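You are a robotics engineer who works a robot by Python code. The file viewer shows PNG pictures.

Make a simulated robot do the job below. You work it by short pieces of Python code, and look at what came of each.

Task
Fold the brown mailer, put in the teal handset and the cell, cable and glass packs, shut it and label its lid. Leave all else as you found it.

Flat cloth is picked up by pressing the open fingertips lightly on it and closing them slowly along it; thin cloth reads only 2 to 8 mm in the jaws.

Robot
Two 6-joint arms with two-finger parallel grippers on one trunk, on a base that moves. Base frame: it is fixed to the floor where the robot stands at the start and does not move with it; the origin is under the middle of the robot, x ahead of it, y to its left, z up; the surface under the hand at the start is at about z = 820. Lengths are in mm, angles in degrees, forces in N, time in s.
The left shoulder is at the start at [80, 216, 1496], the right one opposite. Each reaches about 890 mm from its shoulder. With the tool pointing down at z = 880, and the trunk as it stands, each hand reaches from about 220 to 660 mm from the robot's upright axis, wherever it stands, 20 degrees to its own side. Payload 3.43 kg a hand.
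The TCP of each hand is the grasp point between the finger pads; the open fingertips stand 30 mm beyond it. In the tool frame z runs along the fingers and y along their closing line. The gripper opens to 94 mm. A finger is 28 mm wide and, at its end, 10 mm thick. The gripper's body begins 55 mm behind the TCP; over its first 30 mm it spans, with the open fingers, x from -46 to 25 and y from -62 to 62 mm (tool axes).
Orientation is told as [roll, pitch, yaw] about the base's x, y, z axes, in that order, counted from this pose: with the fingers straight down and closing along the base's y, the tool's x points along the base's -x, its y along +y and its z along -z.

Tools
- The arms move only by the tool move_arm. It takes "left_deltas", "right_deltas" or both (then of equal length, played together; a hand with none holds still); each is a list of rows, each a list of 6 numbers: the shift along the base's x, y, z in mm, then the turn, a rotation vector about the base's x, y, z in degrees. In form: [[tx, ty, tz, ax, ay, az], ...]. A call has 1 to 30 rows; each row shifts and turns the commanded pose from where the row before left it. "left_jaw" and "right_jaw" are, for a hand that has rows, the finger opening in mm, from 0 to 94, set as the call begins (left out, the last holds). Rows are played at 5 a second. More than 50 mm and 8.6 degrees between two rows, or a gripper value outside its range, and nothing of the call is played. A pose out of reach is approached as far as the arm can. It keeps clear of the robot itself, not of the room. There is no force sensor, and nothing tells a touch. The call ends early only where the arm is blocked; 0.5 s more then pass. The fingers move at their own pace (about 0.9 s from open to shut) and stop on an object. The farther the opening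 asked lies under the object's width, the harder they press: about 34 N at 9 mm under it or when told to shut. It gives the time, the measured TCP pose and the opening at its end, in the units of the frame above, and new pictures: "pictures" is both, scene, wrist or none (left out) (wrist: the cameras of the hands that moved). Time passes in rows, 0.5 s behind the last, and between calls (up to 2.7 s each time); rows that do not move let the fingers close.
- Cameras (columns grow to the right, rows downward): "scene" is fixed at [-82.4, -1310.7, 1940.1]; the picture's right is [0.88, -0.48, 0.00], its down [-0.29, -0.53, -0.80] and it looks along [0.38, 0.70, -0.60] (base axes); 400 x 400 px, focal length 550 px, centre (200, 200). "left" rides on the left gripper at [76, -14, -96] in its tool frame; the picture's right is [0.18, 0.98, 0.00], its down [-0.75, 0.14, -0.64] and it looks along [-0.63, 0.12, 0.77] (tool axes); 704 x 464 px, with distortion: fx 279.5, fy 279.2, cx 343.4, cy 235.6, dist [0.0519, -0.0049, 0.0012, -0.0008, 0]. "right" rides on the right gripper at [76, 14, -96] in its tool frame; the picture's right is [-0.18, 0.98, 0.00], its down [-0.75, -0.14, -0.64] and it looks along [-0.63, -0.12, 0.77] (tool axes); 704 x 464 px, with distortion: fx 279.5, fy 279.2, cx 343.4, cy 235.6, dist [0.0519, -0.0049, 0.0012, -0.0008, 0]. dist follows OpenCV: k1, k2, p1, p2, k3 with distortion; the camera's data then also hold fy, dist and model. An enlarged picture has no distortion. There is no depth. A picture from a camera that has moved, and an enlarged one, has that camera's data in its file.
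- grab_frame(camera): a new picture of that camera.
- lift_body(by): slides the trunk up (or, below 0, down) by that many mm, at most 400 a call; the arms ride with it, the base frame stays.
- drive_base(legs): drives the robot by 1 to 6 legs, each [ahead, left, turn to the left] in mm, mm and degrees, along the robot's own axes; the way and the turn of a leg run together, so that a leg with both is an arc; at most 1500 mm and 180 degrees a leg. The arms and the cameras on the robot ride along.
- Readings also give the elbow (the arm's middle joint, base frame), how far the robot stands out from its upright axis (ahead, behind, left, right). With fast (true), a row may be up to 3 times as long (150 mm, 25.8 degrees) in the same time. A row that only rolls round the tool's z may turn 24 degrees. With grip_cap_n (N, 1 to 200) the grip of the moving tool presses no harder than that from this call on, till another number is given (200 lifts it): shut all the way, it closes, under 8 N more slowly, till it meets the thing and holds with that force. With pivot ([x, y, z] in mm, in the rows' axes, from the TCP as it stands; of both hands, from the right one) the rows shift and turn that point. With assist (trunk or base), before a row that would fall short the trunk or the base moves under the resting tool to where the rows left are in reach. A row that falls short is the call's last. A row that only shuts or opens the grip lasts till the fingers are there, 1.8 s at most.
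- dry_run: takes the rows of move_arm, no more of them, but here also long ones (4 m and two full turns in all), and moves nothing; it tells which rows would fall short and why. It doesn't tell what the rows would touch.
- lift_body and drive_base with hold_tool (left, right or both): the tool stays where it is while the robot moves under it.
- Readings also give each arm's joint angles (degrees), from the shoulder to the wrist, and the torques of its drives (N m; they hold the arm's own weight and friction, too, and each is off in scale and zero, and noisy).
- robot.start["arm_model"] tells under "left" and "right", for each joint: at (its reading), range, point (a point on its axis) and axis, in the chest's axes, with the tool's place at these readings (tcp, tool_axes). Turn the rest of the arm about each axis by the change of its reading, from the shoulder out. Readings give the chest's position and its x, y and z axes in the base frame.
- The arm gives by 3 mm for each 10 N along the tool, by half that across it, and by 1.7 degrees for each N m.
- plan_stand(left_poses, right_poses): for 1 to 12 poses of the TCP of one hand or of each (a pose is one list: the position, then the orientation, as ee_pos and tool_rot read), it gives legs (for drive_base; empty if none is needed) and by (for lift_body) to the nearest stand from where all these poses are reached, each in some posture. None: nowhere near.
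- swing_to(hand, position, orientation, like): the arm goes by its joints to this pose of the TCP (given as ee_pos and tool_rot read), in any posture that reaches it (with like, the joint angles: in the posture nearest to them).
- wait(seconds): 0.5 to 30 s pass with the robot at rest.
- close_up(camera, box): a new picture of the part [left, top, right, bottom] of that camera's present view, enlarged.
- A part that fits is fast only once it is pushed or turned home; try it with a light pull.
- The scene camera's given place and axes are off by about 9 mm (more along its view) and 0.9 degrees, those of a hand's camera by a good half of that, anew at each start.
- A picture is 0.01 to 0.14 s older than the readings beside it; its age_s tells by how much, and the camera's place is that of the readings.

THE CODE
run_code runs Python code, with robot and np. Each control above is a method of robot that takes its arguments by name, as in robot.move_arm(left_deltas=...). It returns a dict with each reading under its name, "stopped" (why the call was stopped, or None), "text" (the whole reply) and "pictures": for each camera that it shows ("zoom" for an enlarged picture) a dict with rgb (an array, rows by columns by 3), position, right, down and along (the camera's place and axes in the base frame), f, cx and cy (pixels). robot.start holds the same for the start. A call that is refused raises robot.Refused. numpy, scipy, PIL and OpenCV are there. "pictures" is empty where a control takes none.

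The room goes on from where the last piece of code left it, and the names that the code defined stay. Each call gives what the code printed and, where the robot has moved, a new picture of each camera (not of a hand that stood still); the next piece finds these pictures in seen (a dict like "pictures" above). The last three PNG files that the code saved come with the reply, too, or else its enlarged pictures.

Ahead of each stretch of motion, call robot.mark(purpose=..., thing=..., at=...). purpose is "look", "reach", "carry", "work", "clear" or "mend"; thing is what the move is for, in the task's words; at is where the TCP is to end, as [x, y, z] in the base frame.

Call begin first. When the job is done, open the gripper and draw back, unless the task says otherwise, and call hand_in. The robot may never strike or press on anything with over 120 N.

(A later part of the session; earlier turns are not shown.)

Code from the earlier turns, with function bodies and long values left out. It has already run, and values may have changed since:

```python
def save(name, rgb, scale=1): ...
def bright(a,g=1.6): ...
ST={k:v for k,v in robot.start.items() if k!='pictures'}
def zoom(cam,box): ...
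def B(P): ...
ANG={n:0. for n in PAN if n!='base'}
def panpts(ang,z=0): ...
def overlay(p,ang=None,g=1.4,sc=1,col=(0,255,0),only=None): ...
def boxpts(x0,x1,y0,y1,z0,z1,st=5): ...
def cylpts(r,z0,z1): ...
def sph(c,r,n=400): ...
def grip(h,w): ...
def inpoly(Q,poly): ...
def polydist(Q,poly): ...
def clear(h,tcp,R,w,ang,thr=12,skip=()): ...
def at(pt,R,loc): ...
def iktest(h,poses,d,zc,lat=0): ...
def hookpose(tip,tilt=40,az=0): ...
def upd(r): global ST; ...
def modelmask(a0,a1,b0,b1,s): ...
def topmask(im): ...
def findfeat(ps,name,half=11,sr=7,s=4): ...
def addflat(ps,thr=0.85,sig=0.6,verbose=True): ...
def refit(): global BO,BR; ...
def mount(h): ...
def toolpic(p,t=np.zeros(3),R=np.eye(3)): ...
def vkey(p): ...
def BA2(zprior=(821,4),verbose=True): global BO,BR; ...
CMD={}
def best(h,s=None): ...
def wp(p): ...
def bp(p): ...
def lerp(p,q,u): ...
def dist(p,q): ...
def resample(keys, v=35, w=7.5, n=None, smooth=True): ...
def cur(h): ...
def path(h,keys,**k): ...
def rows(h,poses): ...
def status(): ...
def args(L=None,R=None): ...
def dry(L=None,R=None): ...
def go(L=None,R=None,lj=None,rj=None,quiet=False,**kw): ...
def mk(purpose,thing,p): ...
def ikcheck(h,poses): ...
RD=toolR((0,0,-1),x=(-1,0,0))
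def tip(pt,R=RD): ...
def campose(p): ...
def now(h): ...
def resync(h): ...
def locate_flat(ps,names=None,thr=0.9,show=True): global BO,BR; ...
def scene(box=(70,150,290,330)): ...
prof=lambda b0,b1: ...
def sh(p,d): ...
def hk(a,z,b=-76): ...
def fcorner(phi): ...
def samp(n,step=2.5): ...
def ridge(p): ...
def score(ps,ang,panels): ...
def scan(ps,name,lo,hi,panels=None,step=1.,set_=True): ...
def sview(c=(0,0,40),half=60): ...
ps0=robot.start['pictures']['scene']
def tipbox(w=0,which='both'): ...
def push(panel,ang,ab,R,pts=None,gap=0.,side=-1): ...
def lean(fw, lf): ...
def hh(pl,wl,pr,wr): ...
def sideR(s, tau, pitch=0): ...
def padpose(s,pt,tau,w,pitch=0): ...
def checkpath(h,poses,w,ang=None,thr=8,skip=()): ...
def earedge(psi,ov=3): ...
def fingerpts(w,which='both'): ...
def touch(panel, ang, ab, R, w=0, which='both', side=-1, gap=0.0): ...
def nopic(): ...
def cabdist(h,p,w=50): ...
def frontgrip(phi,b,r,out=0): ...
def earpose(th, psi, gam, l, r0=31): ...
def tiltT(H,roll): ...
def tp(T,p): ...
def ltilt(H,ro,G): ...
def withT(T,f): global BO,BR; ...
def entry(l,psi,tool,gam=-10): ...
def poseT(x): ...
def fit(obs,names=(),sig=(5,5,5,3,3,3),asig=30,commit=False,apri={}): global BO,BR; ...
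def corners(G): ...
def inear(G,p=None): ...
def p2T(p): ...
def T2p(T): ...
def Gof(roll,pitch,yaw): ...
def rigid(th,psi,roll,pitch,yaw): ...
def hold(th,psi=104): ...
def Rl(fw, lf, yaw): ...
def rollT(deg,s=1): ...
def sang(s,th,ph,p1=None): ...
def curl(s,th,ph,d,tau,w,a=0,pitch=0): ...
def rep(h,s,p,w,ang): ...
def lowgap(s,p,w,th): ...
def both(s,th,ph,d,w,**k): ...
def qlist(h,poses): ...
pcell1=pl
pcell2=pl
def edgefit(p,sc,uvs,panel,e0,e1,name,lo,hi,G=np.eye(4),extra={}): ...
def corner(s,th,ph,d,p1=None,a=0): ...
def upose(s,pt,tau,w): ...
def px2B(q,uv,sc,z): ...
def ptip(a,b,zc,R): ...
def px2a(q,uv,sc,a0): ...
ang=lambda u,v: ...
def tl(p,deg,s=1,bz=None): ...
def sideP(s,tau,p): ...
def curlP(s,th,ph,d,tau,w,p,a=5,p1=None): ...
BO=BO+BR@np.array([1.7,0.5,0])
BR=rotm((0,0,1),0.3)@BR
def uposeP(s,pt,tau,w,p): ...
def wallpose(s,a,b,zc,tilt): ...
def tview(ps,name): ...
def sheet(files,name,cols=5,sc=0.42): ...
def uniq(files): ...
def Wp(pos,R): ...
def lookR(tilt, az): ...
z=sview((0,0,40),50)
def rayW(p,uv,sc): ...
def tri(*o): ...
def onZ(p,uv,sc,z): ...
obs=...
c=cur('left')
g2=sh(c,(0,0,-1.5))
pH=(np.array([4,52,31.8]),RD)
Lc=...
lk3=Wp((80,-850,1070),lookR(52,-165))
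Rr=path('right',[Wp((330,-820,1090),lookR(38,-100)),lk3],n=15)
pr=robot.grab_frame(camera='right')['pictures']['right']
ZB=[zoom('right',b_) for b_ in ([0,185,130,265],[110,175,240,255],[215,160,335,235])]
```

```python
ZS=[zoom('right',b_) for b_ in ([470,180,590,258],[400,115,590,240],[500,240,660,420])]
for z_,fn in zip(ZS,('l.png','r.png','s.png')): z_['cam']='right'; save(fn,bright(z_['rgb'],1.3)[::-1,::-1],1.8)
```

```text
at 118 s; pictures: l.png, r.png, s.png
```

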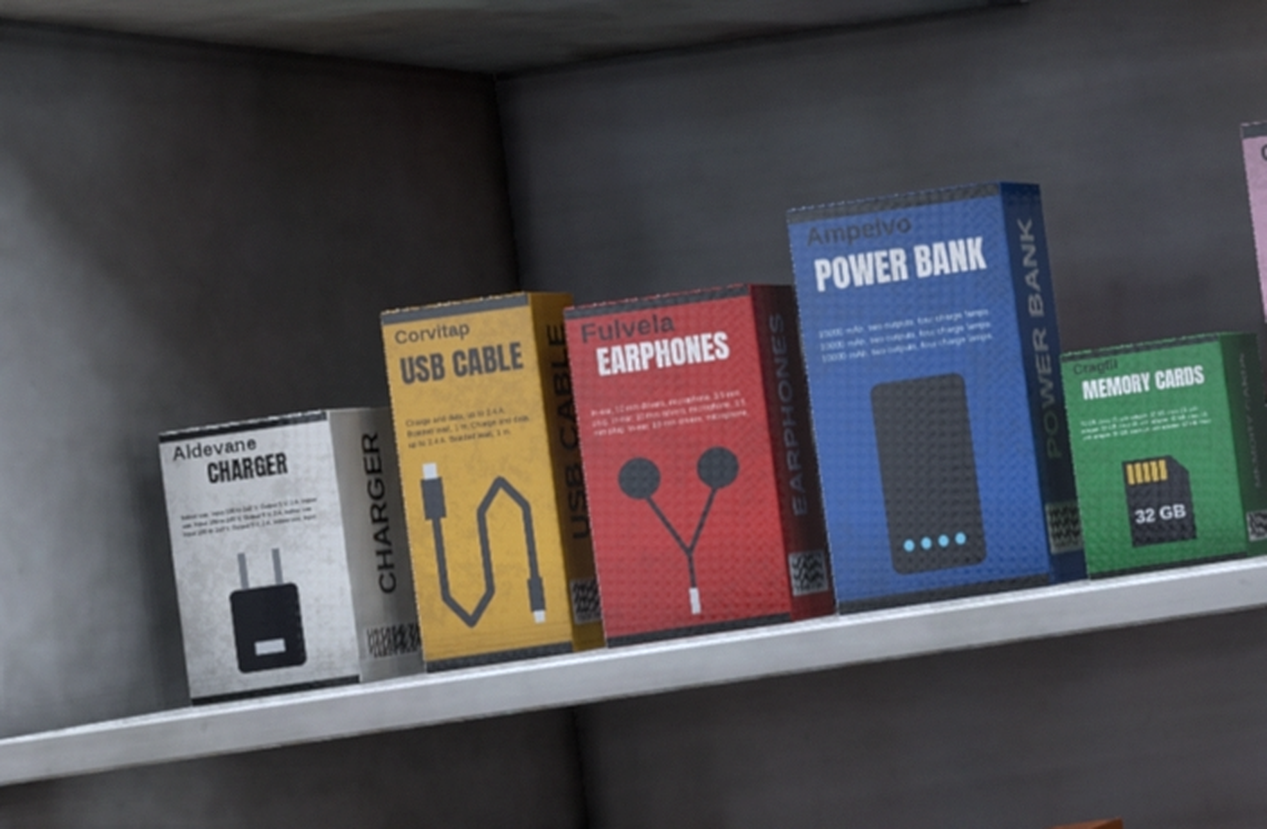

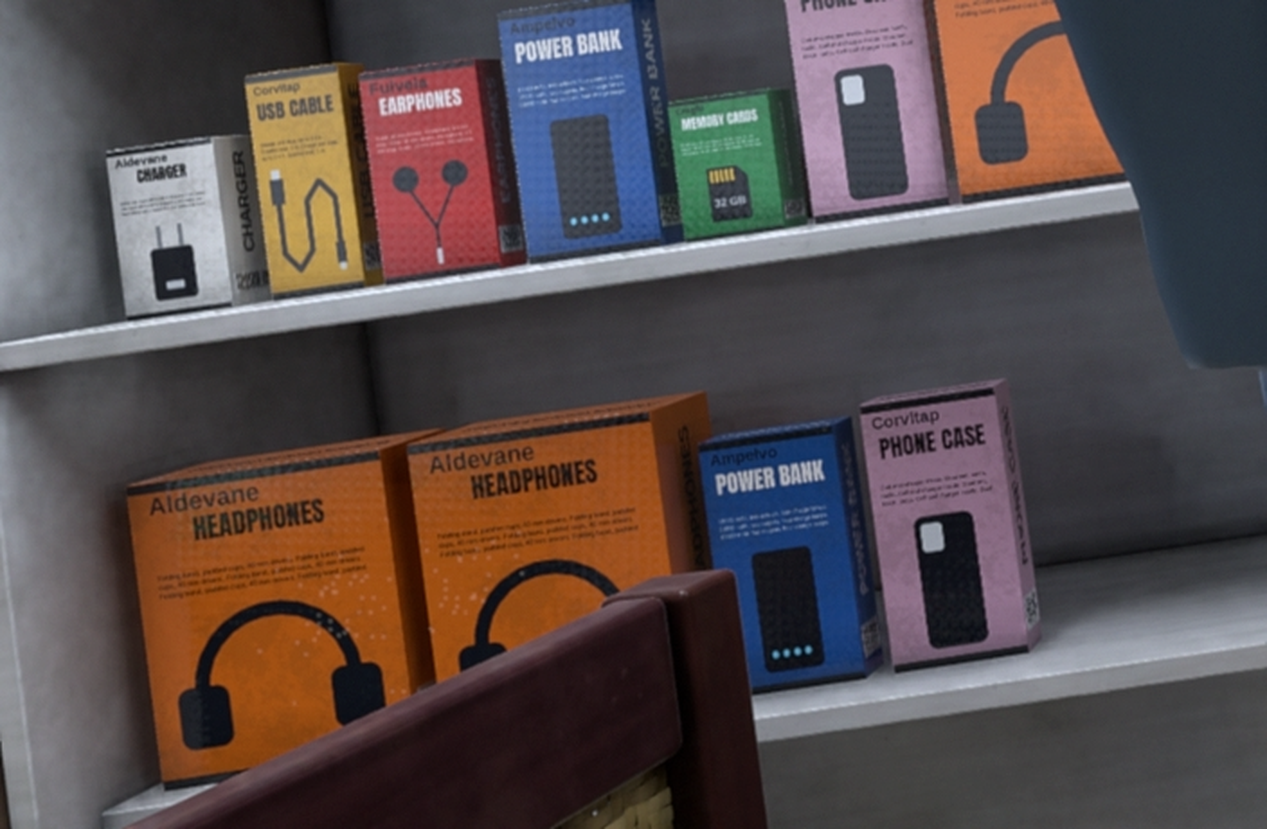

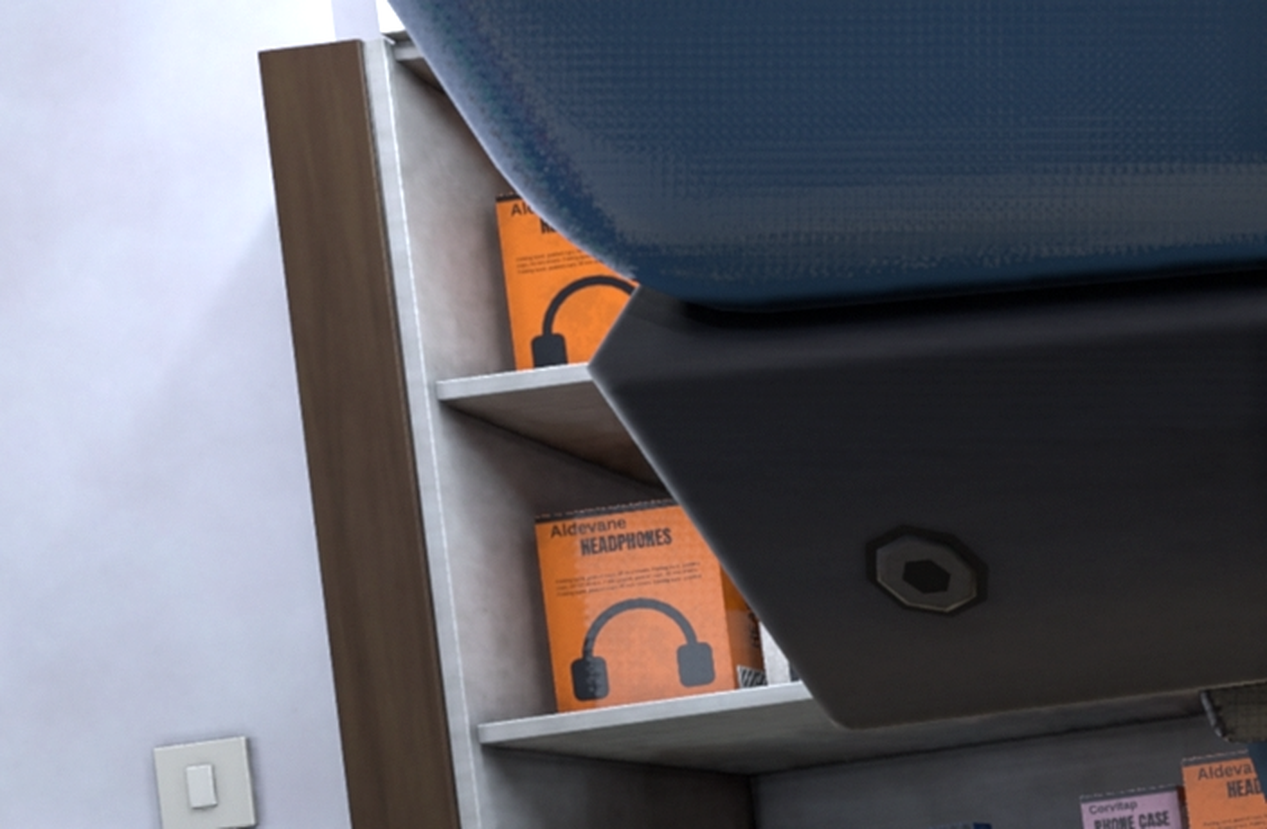

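```python
import inspect
print(CMD); print(BO,BR)
status()
```

```text
{'left': (array([ 389.60197338, -103.21566078,  854.44322456]), array([[-0.96216915, -0.27245279,  0.        ],
       [-0.27245279,  0.96216915,  0.        ],
       [ 0.        ,  0.        , -1.        ]])), 'right': (array([  80., -850., 1070.]), array([[ 0.59468332,  0.25881905, -0.76115994],
       [ 0.15934492, -0.96592583, -0.20395219],
       [-0.78801075,  0.        , -0.61566148]]))}
[ 399.92084182 -154.33826786  822.64322456] [[ 0.96216915 -0.27245279  0.        ]
 [ 0.27245279  0.96216915  0.        ]
 [ 0.          0.          1.        ]]
left cmd [ 4.  52.  31.8] err [-2.1 -0.3  0.6] fk err [-2.5  1.   1. ] rot [ 0.2 -0.2 -0.1] jaw 51.1 q [-28.   2.  91.  -0. -93.  37.] tq [-0.71 10.98  5.36  0.22  0.2  -0.11]
right cmd [-497.4 -582.2  247.4] err [ 2.5 -0.2 -0.8] fk err [ 2.1  0.9 -1. ] rot [ 0.2 -0.1 -0.2] jaw 34.1 q [  77.   15.   99.  -56. -108.   73.] tq [-0.45 12.79  6.21 -0.91  0.33 -0.08]
t 118.3 chest [-15.1, -193.2, 1440.4] stopped None
at 118 s; pictures: none, as the robot has not moved
```

```python
print(ANG)
ps=robot.grab_frame(camera='scene')['pictures']['scene']; ps['cam']='scene'
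save('s.png',bright(ps['rgb'],1.2),3)
pl=robot.grab_frame(camera='left')['pictures']['left']; pl['cam']='left'
save('l.png',bright(pl['rgb'],1.2),1.6)
```

```text
{'F': 85.1092012851682, 'K': 83.6779619906129, 'lid': -0.10667643366792542, 'tuck': 0.0, 'eFL': 89, 'eKL': 89, 'oL': 90, 'sL': 80, 'iL': 100, 'fL': 0.0, 'eFR': 89, 'eKR': 89, 'oR': 90, 'sR': 80, 'iR': 100, 'fR': 0.0}
at 118 s; pictures: s.png, l.png
```

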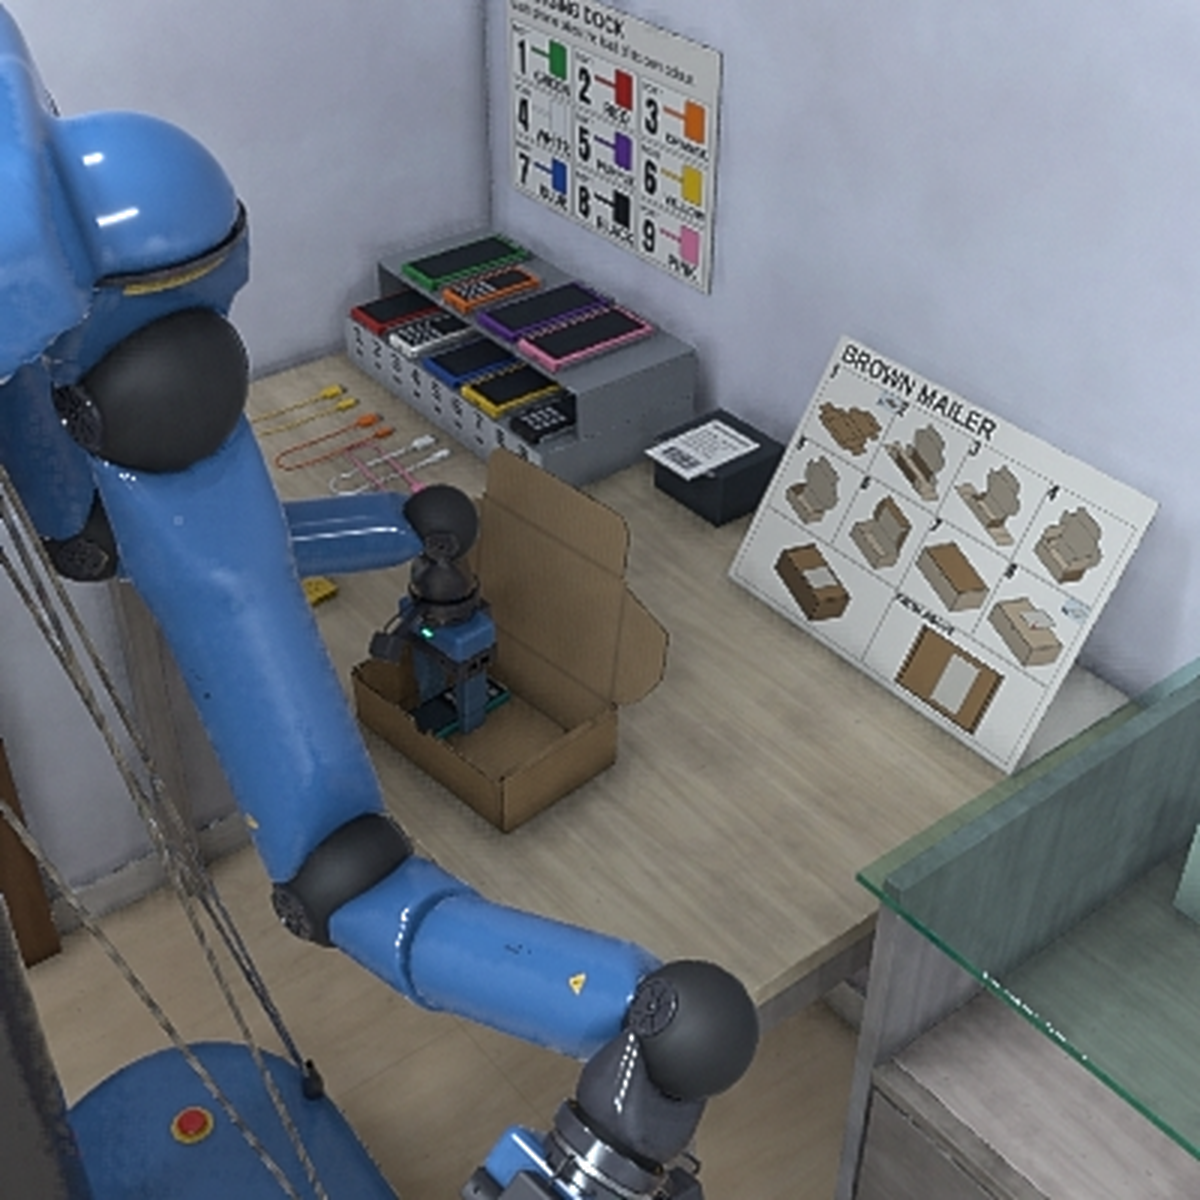

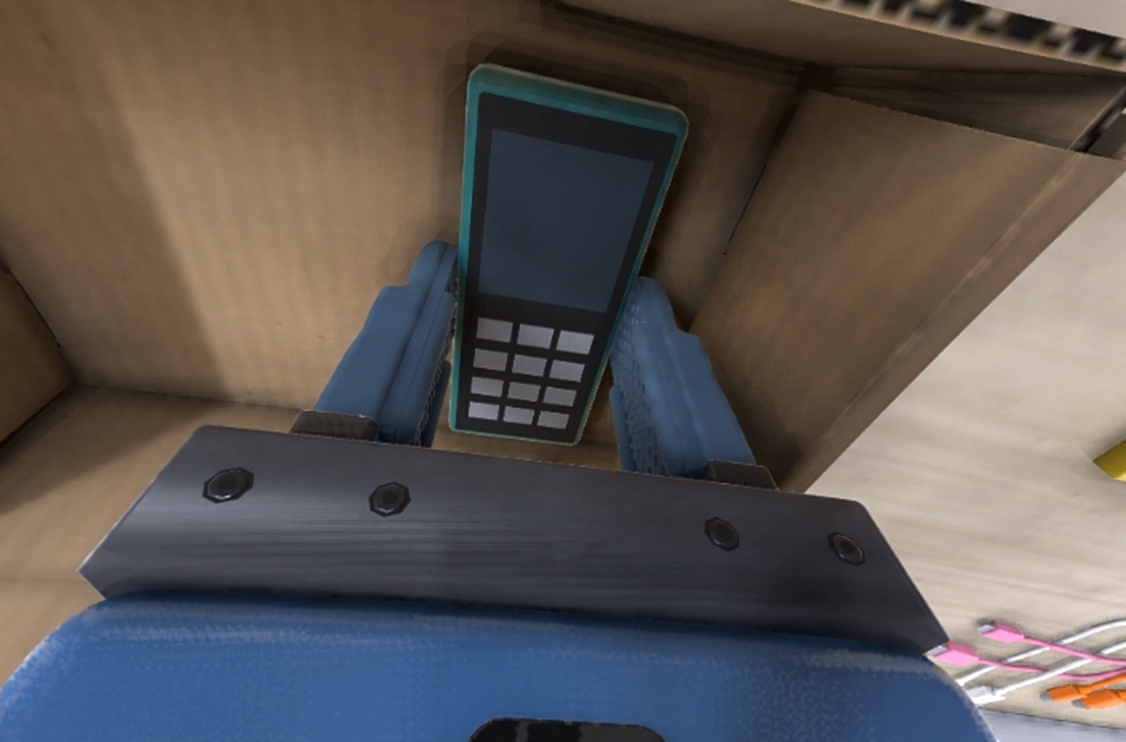

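```python
z1=zoom('scene',[240,105,395,260]); save('z1.png',z1['rgb'],1.5); print(z1['rgb'].shape)
save('p0.png',bright(ps0['rgb'],1.2),3)
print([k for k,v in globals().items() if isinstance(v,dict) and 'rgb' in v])
save('pc.png',np.vstack([bright(pcell1['rgb'],1.2),bright(pcell2['rgb'],1.2)]) if pcell1['rgb'].shape==pcell2['rgb'].shape else pcell1['rgb'],1.4)
```

```text
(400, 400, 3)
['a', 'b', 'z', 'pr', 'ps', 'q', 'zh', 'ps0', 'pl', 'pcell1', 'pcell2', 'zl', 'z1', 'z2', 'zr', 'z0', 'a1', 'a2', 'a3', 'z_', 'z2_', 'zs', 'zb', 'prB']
at 118 s; pictures: z1.png, p0.png, pc.png
```

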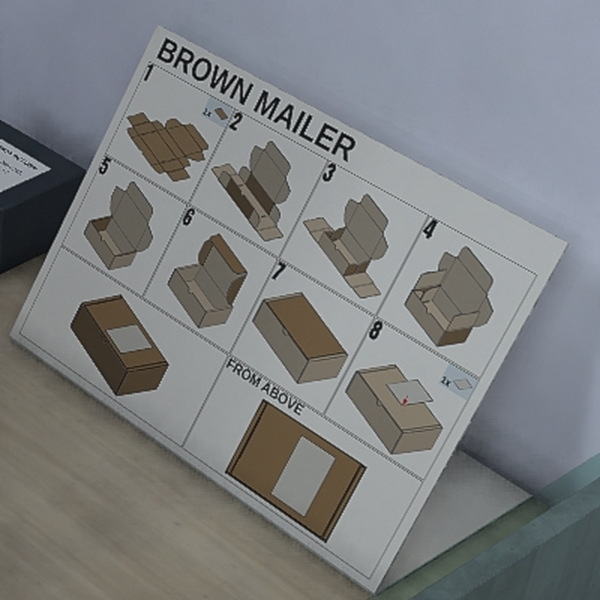

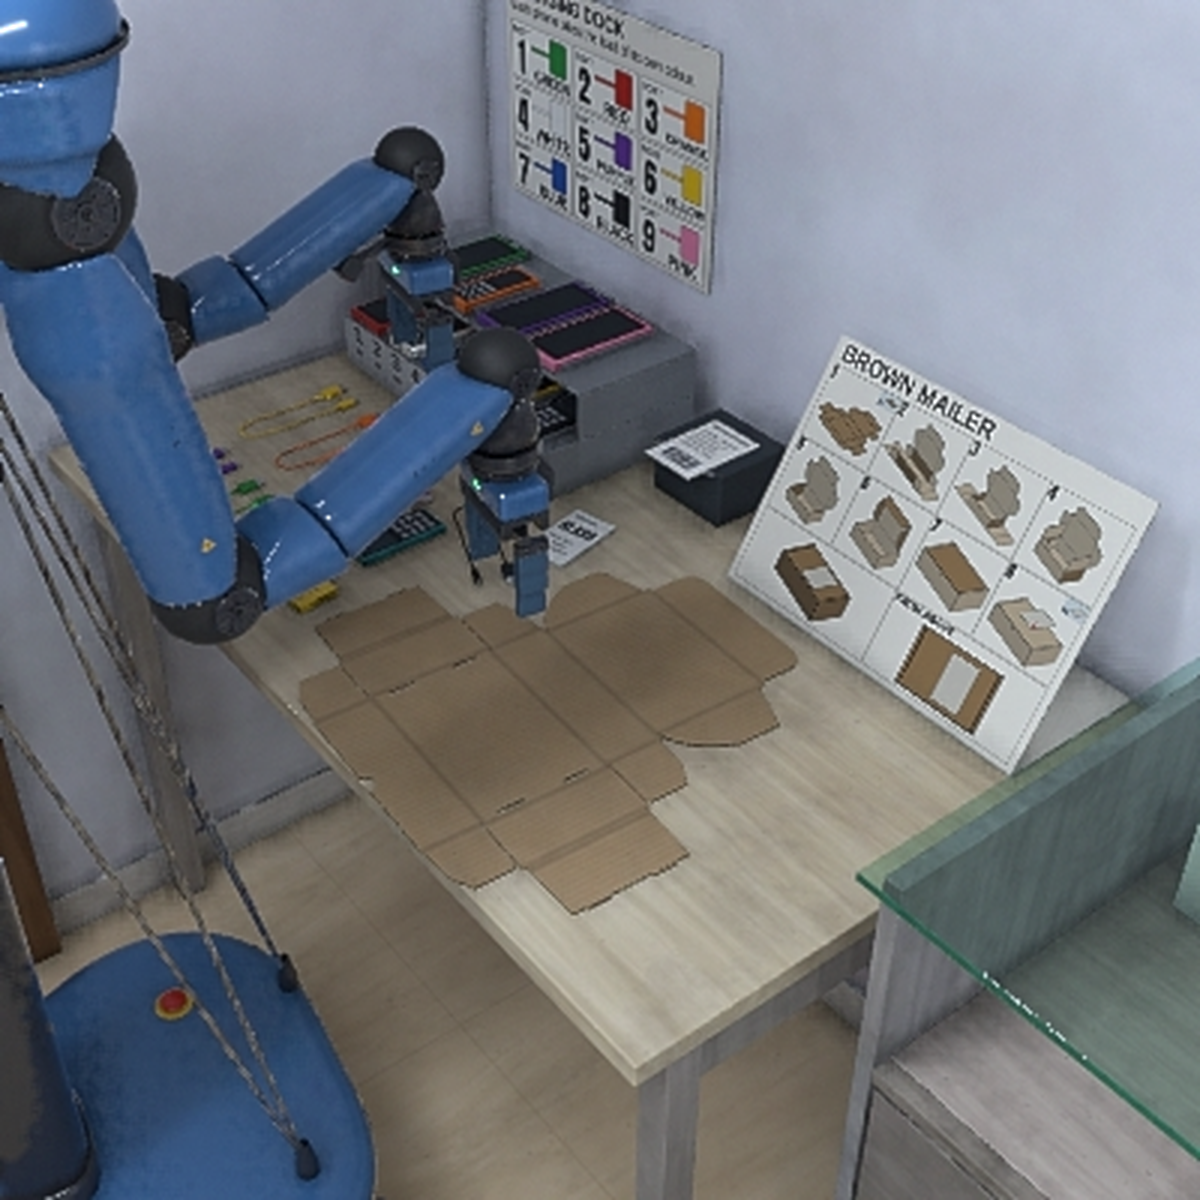

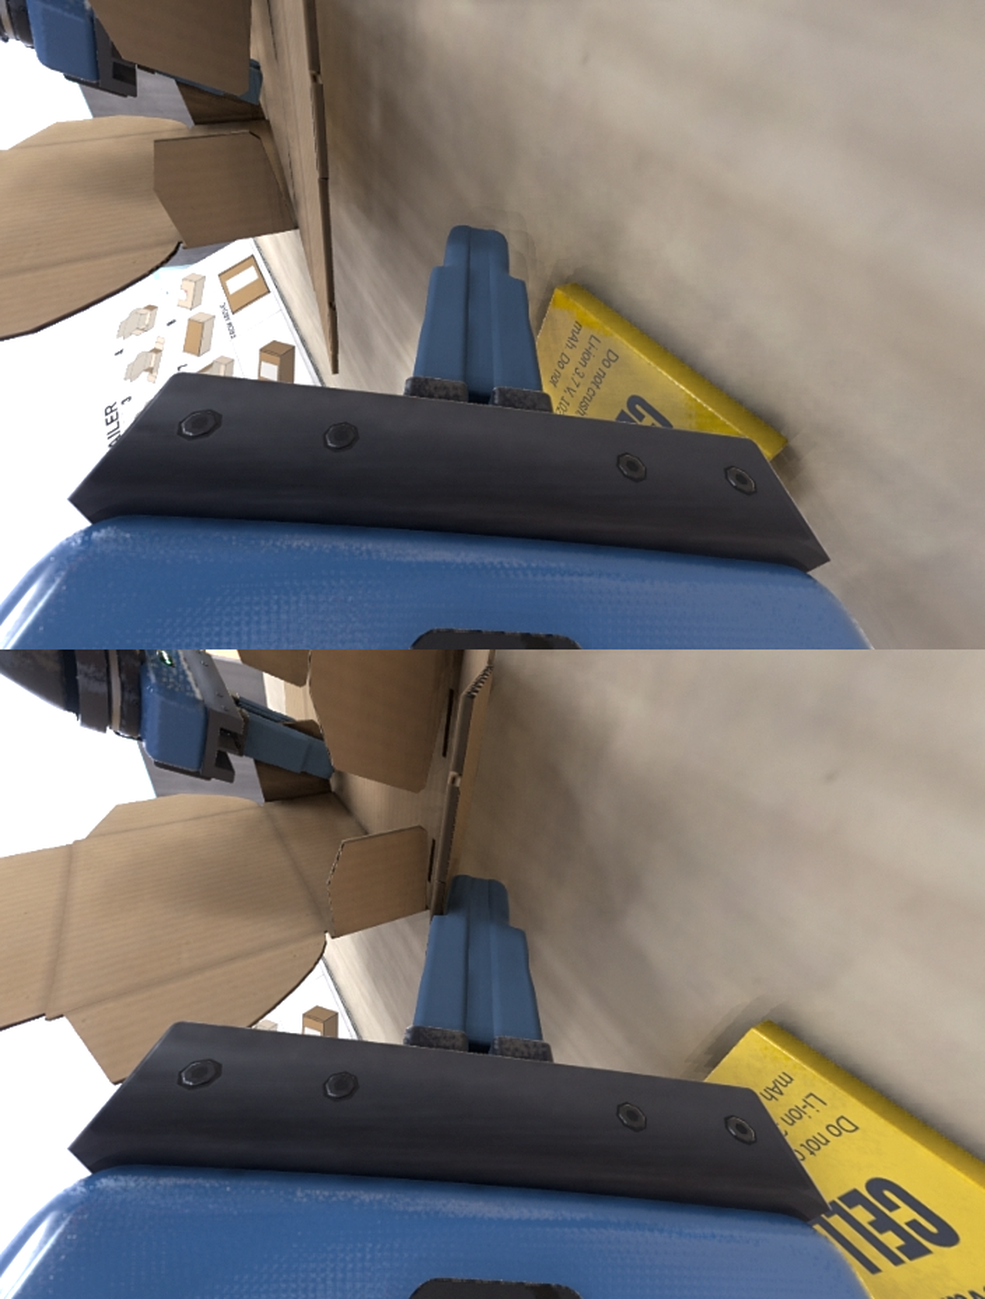

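```python
print(B((322,172,820)))
p0=cur('left')
look=Wp((305,170,990),lookR(0,12))
print(look[0])
keys=[sh(p0,(0,0,45)),(np.array([2,62,122.]),RD),(np.array([-2,180,150.]),RD),look]
P=[p0,p0]+path('left',keys,v=38)
ikcheck('left',P); checkpath('left',P,62,thr=10); dry(L=P)
for p in P: print(p[0].round())
```

```text
[ 13.93874102 335.22236524  -2.64322456]
[ -2.96304015 337.92972435 167.35677544]
left 12 rows; least margin (np.float64(-3.4), 11, array([  21.,   -5.,  124.,    0., -118.,  -16.])) max joint step 8.1 end [  21.   -5.  124.    0. -118.  -16.]
left near: {'f-/table': (3.8, 0), 'f-/base': (1.8, 0), 'f+/table': (3.8, 0), 'f+/base': (1.8, 0), 'f+/sL': (7.0, 2), 'f+/iL': (7.0, 2)}
left hand would fall short: row 10, 12 (row 10: joint 5 at its end (1 is at the shoulder); short by 25.0 mm and 1.0 degrees; the last pose is in reach with the trunk moved by 50.0 mm; with assist the robot looks for a place from which the rows are in reach)
[ 4. 52. 32.]
[ 4. 52. 32.]
[ 4. 53. 69.]
[  3.  60. 104.]
[  1.  82. 126.]
[  0. 118. 135.]
[ -1. 154. 144.]
[ -2. 190. 151.]
[ -2. 227. 155.]
[ -3. 264. 159.]
[ -3. 301. 163.]
[ -3. 338. 167.]
at 118 s; pictures: scene
```

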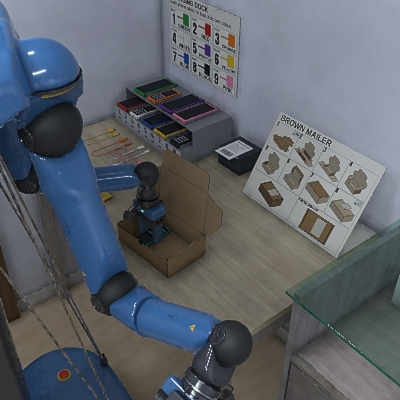

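```python
p0=cur('left')
look=(np.array([-3,325,150.]),Rl(7,5,176))
keys=[sh(p0,(0,0,45)),(np.array([0,62,120.]),Rl(2,0,180)),(np.array([-2,180,135.]),Rl(5,2,179)),look]
P=[p0,p0]+path('left',keys,v=38)
ikcheck('left',P); checkpath('left',P,62,thr=10)
t=robot.dry_run(**args(P,None))['text']; print(t)
if 'fall short' not in t:
    mk('clear','teal handset',P[4]); 
    go(L=P[:5],lj=62,quiet=True) if False else None
    mk('reach','cell pack',look)
    r=go(L=P,lj=62,pictures='both')
```

```text
left 12 rows; least margin (np.float64(6.7), 6, array([ -16.,   -6.,  117.,   -3., -108.,   23.])) max joint step 7.7 end [  16.  -11.  126.   -4. -107.  -12.]
left near: {'f-/table': (3.8, 0), 'f-/base': (1.8, 0), 'f+/table': (3.8, 0), 'f+/base': (1.8, 0), 'f+/sL': (6.9, 3), 'f+/iL': (6.9, 3)}
every row is in reach
left cmd [ -3. 325. 150.] err [-2.1  1.8  1.4] fk err [-1.8  3.1  1. ] rot [-0.6  0.  -0. ] jaw 62.4 q [  17.  -11.  126.   -4. -107.  -13.] tq [-0.44  6.31  5.97 -0.07  0.31 -0.05]
right cmd [-497.4 -582.2  247.4] err [ 2.6  0.1 -0.6] fk err [ 2.   1.2 -0.8] rot [ 0.2 -0.1 -0.2] jaw 34.1 q [  77.   15.   99.  -56. -108.   73.] tq [-0.31 12.88  5.98 -0.91  0.3  -0.1 ]
t 121.6 chest [-15.3, -192.8, 1440.4] stopped None
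at 122 s; pictures: scene, left
```

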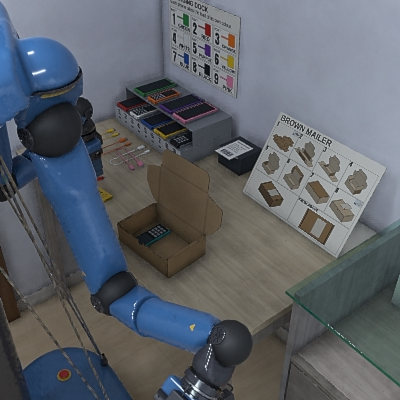

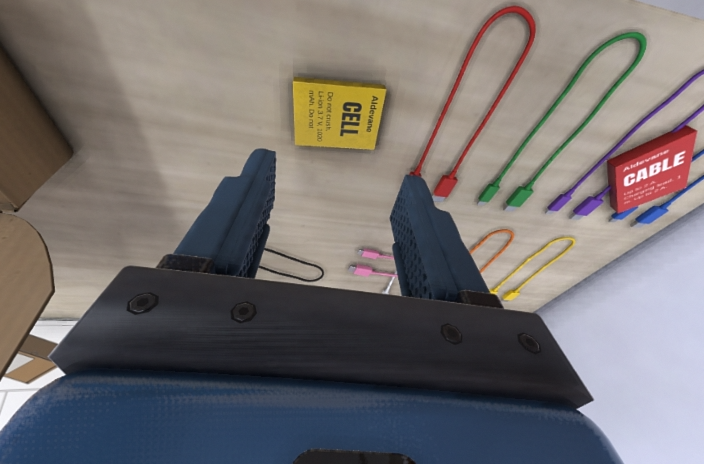

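```python
pA=r['pictures']['left']
zc=zoom('left',[560,90,704,250]); save('zc.png',zc['rgb'],2); print(zc['rgb'].shape)
zcell=zoom('left',[275,55,405,170]); save('zcell.png',zcell['rgb'],2); print(zcell['rgb'].shape)
zs=zoom('scene',[0,100,130,230]); save('zs.png',bright(zs['rgb'],1.3),2)
```

```text
(461, 704, 3)
(461, 704, 3)
at 122 s; pictures: zc.png, zcell.png, zs.png
```

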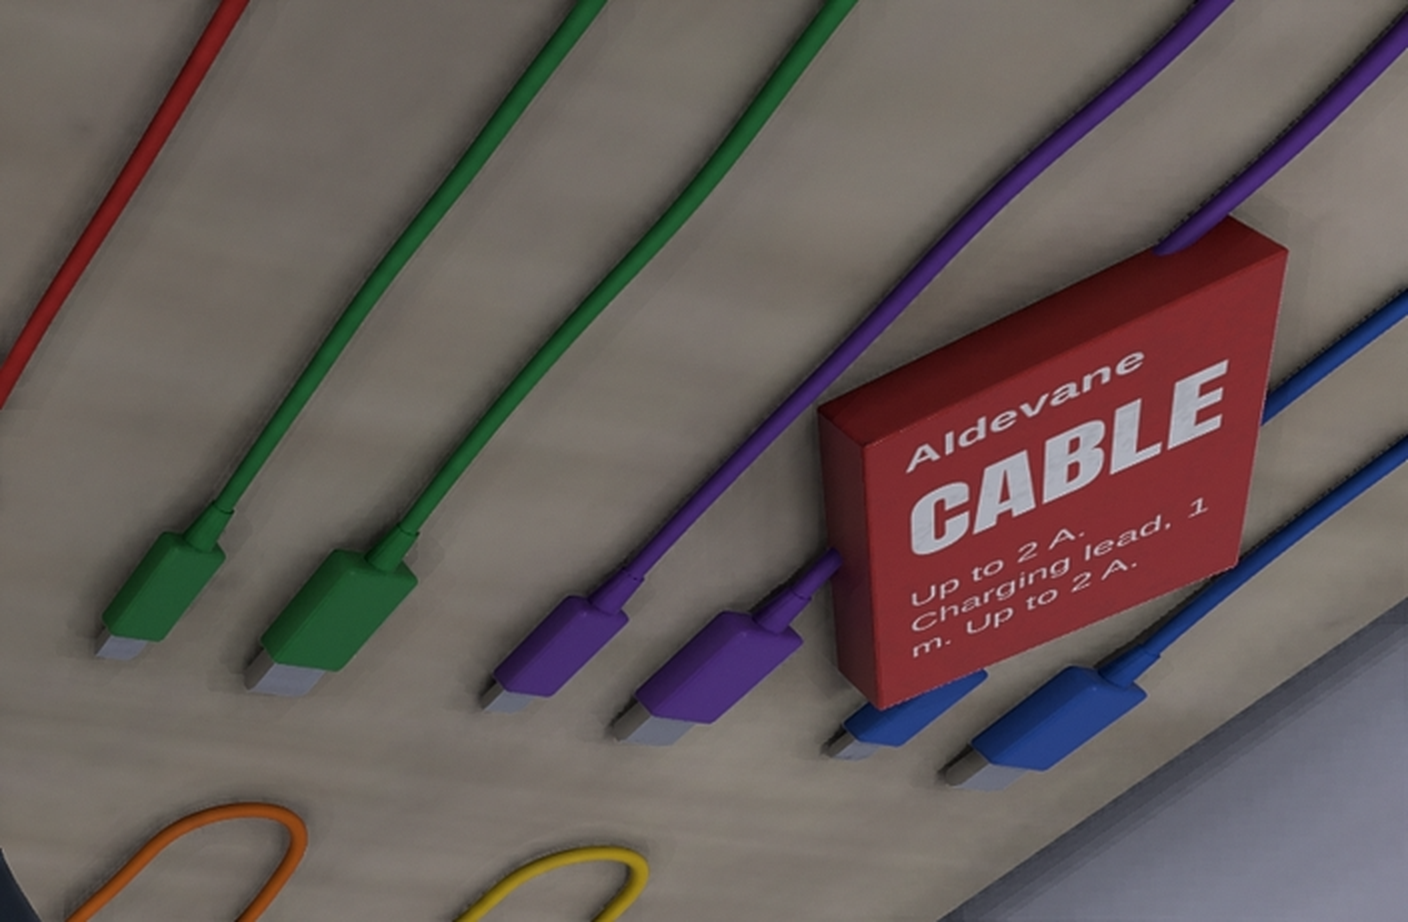

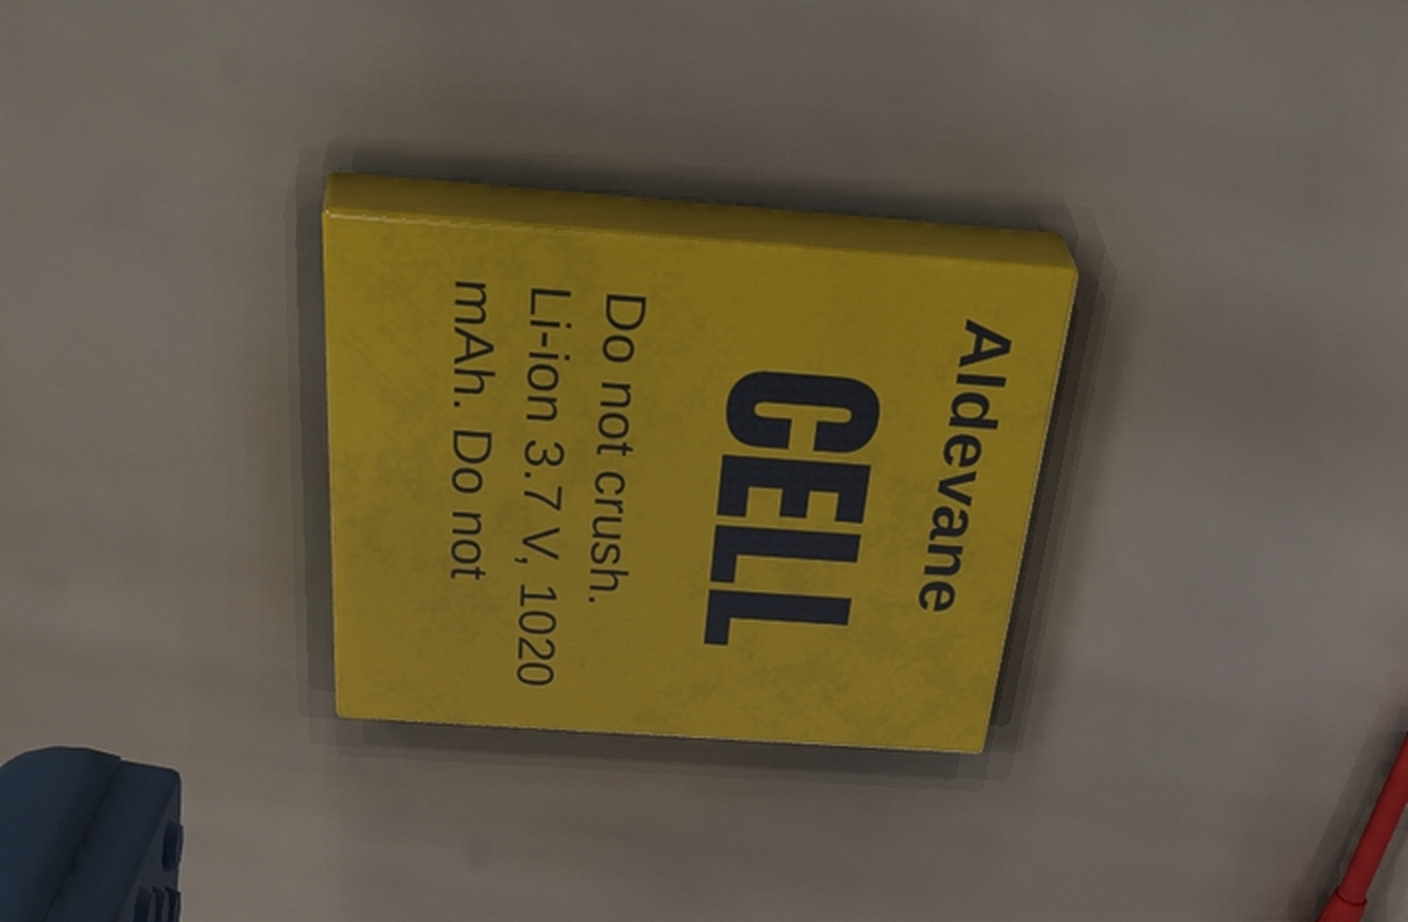

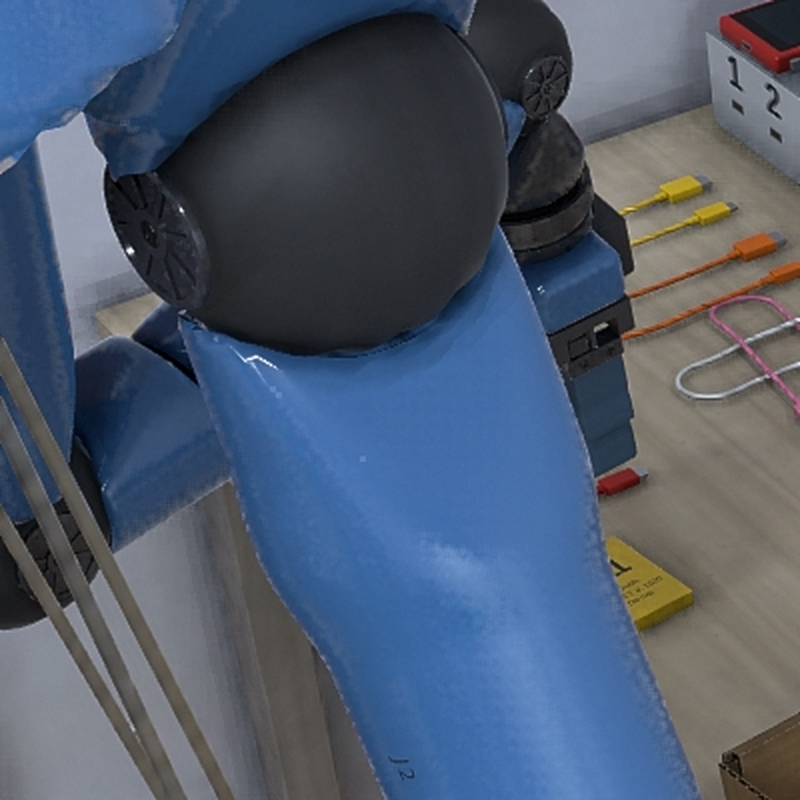

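```python
TZ=820.6
def height(p,uvb,uvt,sc,zb=TZ):
    Pb=onZ(p,uvb,sc,zb); o,d=rayW(p,uvt,sc)
    t=((Pb[:2]-o[:2])@d[:2])/(d[:2]@d[:2]); X=o+t*d
    return Pb.round(1),round(X[2]-zb,1),round(np.linalg.norm(X[:2]-Pb[:2]),1)
print(height(zcell,(330,172),(322,212),2),height(zcell,(1062,233),(1079,268),2))
def rect(p,uvs,sc,z):
    P=np.array([onZ(p,u,sc,z) for u in uvs]); 
    e=[P[(i+1)%4]-P[i] for i in range(4)]
    print(P.round(1),'len',[round(float(np.linalg.norm(x)),1) for x in e],'dir',[round(float(np.degrees(np.arctan2(x[1],x[0]))),1) for x in e],'c',P.mean(0).round(1))
    return P
Pcell=rect(zcell,[(322,212),(1079,268),(983,754),(336,718)],2,TZ+9.5)
print(height(zc,(818,407),(864,446),2),height(zc,(1228,215),(1288,250),2),height(zc,(836,665),(884,709),2))
for z in (14,18,22):
    Pcab=rect(zc,[(864,446),(1288,250),(1237,567),(884,709)],2,TZ+z)
for nm,uvs in dict(purple1=[(1210,5),(900,300),(640,575),(500,700)],purple2=[(1400,25),(1165,248),(835,555),(640,725)],blue1=[(1400,300),(1268,412),(985,675),(845,748)],blue2=[(1400,445),(1150,655),(970,775)],edge=[(945,918),(1400,605)]).items():
    print(nm,[onZ(zc,u,2,TZ+2)[:2].round().tolist() for u in uvs])
```

```text
(array([308. , 133.7, 820.6]), np.float64(10.4), np.float64(0.2)) (array([287.4, 201.8, 820.6]), np.float64(9.2), np.float64(0.2))
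[[308.3 133.6 830.1]
 [287.1 201.8 830.1]
 [336.5 216.8 830.1]
 [357.4 148.3 830.1]] len [71.4, 51.6, 71.6, 51.2] dir [107.3, 16.9, -73.1, -163.3] c [322.3 175.1 830.1]
(array([272. , 450.8, 820.6]), np.float64(11.9), np.float64(0.1)) (array([222.7, 480.1, 820.6]), np.float64(11.4), np.float64(0.0)) (array([312.4, 519.7, 820.6]), np.float64(13.6), np.float64(0.3))
[[271.7 447.8 834.6]
 [222.8 476.1 834.6]
 [263.8 547.3 834.6]
 [311.9 519.1 834.6]] len [56.4, 82.2, 55.8, 81.9] dir [150.0, 60.1, -30.3, -119.4] c [267.5 497.6 834.6]
[[270.9 442.1 838.6]
 [222.9 469.8 838.6]
 [263.1 539.8 838.6]
 [310.4 512.1 838.6]] len [55.4, 80.7, 54.8, 80.4] dir [150.0, 60.1, -30.3, -119.4] c [266.8 491.  838.6]
[[270.1 436.3 842.6]
 [223.  463.6 842.6]
 [262.4 532.3 842.6]
 [308.9 505.1 842.6]] len [54.4, 79.2, 53.8, 79.0] dir [150.0, 60.1, -30.3, -119.4] c [266.1 484.3 842.6]
purple1 [[204.0, 434.0], [253.0, 440.0], [310.0, 453.0], [343.0, 456.0]]
purple2 [[195.0, 466.0], [230.0, 474.0], [293.0, 486.0], [338.0, 492.0]]
blue1 [[221.0, 526.0], [242.0, 531.0], [302.0, 551.0], [327.0, 544.0]]
blue2 [[237.0, 565.0], [286.0, 580.0], [323.0, 582.0]]
edge [[358.0, 633.0], [259.0, 617.0]]
at 122 s; pictures: none, as the robot has not moved
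```

```python
g=Wp((322.3,175.1,852.0),lookR(0,-73))
g=sh(g,(1.0,-1.0,-0.5))
p0=cur('left')
P=path('left',[sh(g,(0,0,32))],v=30,w=8.3)+[sh(g,(0,0,12)),g]
ikcheck('left',P); t=robot.dry_run(**args(P,None))['text']; print(t)
if 'fall short' not in t:
    mk('reach','cell pack',g)
    r=go(L=P,lj=70,pictures='wrist'); now('left'); print(g[0])
```

```text
left 13 rows; least margin (np.float64(9.3), 0, array([  17.,  -11.,  124.,   -3., -106.,  -21.])) max joint step 8.1 end [  20.   -6.   99.   -0.  -93. -100.]
every row is in reach
left cmd [ 16.1 337.1  28.9] err [-1.4 -2.8 -1.8] fk err [-1.2 -1.7 -1. ] rot [-0.3 -0.  -0.2] jaw 70.0 q [  20.   -6.   99.    0.  -93. -100.] tq [-0.42  7.45  6.25  0.06  0.07 -0.05]
right cmd [-497.4 -582.2  247.4] err [ 2.6 -0.2 -0.8] fk err [ 2.   0.9 -1. ] rot [ 0.2 -0.1 -0.2] jaw 34.1 q [  77.   15.   99.  -56. -108.   73.] tq [-0.19 12.8   6.08 -0.96  0.32 -0.02]
t 124.6 chest [-15.2, -193.2, 1440.4] stopped None
left now [ 13.9 335.9  28.3] err [-2.2 -1.3 -0.6] rot [-0.12  0.06 -0.3 ]
[ 16.07199541 337.12335377  28.85677544]
at 125 s; pictures: scene, left
```

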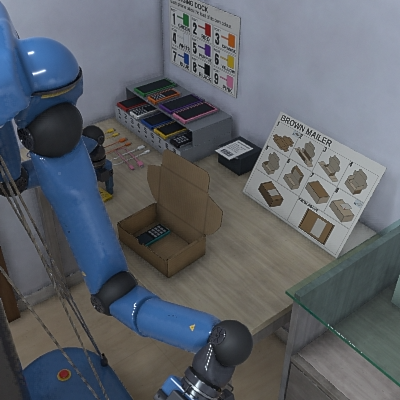

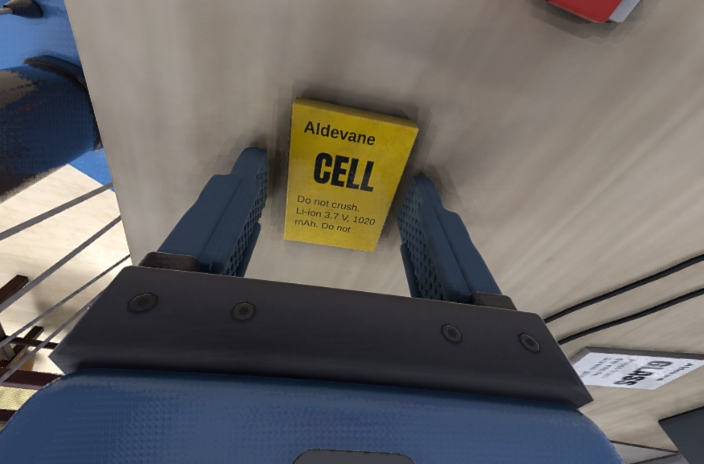

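```python
p0=cur('left'); g=sh(p0,(0,0,0.8))
r=go(L=[g],lj=46,quiet=True); print('jaw',ST['left_gripper_width'])
tgt=(np.array([5,51,29.7+2+12.4+0.3]),RD)
Rm=lambda u: lerp(g,tgt,u)[1]
keys=[sh(g,(0,0,30)),(np.array([10,290,100.]),Rm(.2)),(np.array([2,190,122.]),Rm(.62)),(np.array([3,75,122.]),RD),(np.array([5,52,100.]),RD),sh(tgt,(0,0,14))]
P=path('left',keys,v=36,w=8.3)+[sh(tgt,(0,0,4)),tgt]
ikcheck('left',P); checkpath('left',P,50,thr=12); t=robot.dry_run(**args(P,None))['text']; print(t)
for p in P: print(p[0].round(),end=' ')
if 'fall short' not in t and 47<ST['left_gripper_width']<53:
    mk('carry','cell pack',tgt)
    r=go(L=P,pictures='wrist'); now('left')
```

```text
jaw 51.2
left 16 rows; least margin (np.float64(5.1), 8, array([ -13.,   -4.,  114.,    0., -110.,   -1.])) max joint step 12.6 end [-28.   3.  92.   0. -95.  37.]
left near: {}
every row is in reach
[ 15. 331.  60.] [ 13. 313.  81.] [ 10. 291.  97.] [  8. 270. 104.] [  7. 248. 109.] [  5. 227. 114.] [  3. 205. 119.] [  2. 181. 122.] [  2. 154. 122.] [  3. 127. 122.] [  3. 100. 122.] [  4.  73. 116.] [ 5. 55. 92.] [ 5. 51. 58.] [ 5. 51. 48.] [ 5. 51. 44.] left cmd [ 5.  51.  44.4] err [0.7 0.9 2.6] fk err [1.5 1.4 1.7] rot [-0.2 -0.1 -0.2] jaw 51.2 q [-27.   3.  92.   0. -95.  36.] tq [-0.44 10.47  5.71  0.09  0.15 -0.08]
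right cmd [-497.4 -582.2  247.4] err [ 2.7 -0.4 -0.9] fk err [ 2.1  0.8 -1.2] rot [ 0.2 -0.   0.1] jaw 34.1 q [  77.   15.   99.  -56. -108.   73.] tq [-0.06 13.09  6.12 -0.93  0.28 -0.08]
t 129.3 chest [-15.1, -193.3, 1440.4] stopped None
left now [ 6.2 52.3 46.2] err [1.2 1.3 1.8] rot [-0.26 -0.22 -0.25]
at 129 s; pictures: scene, left
```

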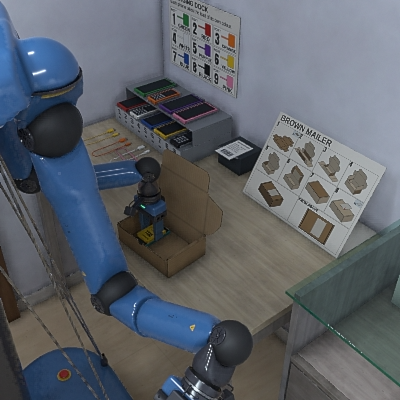

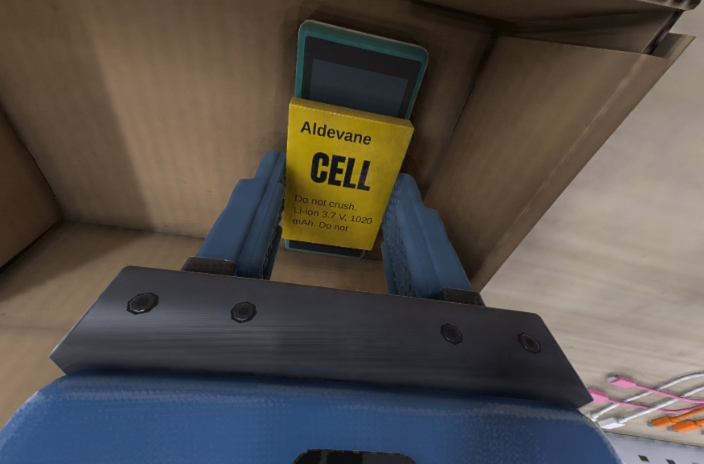

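```python
p0=cur('left'); d=sh(p0,(0,0,-3))
r=go(L=[d],quiet=True)
gc=Wp((268,501,856),lookR(0,60)); print(gc[0])
above=sh(gc,(0,0,45))
Rm=lambda u: lerp(d,gc,u)[1]
keys=[sh(d,(0,0,40)),(np.array([3,64,120.]),RD),(np.array([0,190,122.]),Rm(.1)),(np.array([20,450,110.]),Rm(.65)),(above[0]+(0,-35,14),Rm(.97)),above]
P=[d,d]+path('left',keys,v=46,w=8.3)
ikcheck('left',P); checkpath('left',P,66,thr=12); t=robot.dry_run(**args(P,None))['text']; print(t)
if 'fall short' not in t:
    mk('reach','cable pack',above)
    r=go(L=P,lj=66,pictures='both'); now('left')
```

```text
[ 51.61857447 666.48846696  33.35677544]
left 18 rows; least margin (np.float64(5.3), 5, array([ -13.,   -4.,  114.,    0., -110.,   25.])) max joint step 12.0 end [ 57.  29.  62.  -0. -90.  -4.]
left near: {'f-/base': (11.4, 0), 'f+/base': (11.4, 0), 'f+/eFL': (11.4, 0), 'f+/eKL': (11.3, 0), 'f+/sL': (6.9, 0), 'f+/iL': (6.9, 0)}
every row is in reach
left cmd [ 51.6 666.5  78.4] err [-0.8 -1.1 -1.3] fk err [ 0.3 -1.6 -0.4] rot [-0.1 -0.1  0. ] jaw 65.9 q [ 58.  28.  62.   0. -90.  -4.] tq [-0.44 18.74  6.27 -0.03  0.14 -0.05]
right cmd [-497.4 -582.2  247.4] err [ 2.6 -0.5 -1. ] fk err [ 2.3 -0.1 -0.9] rot [ 0.2 -0.1  0.1] jaw 34.1 q [  77.   15.   99.  -56. -108.   73.] tq [-0.17 12.31  6.06 -0.93  0.34 -0.04]
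t 134.4 chest [-14.6, -194.2, 1440.7] stopped None
left now [ 51.6 665.   77.9] err [ 0.  -1.4 -0.5] rot [-0.22 -0.24 -0.13]
at 134 s; pictures: scene, left
```

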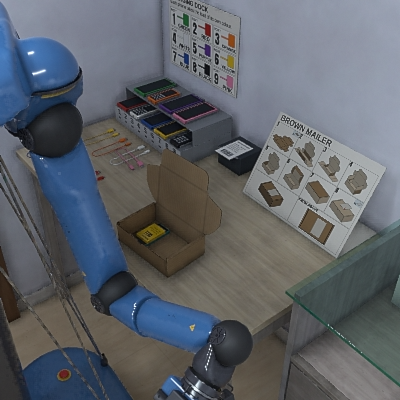

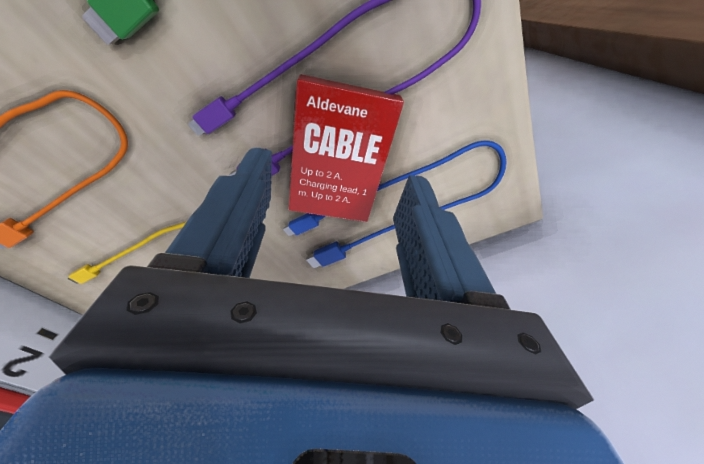

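```python
pB=r['pictures']['left']
zc2=zoom('left',[255,55,435,245]); save('zc2.png',zc2['rgb'],2)
zc3=zoom('left',[360,65,430,120]); save('zc3.png',zc3['rgb'],1.5)
zs=zoom('scene',[110,190,220,290]); save('zs.png',bright(zs['rgb'],1.4),2)
```

```text
at 134 s; pictures: zc2.png, zc3.png, zs.png
```

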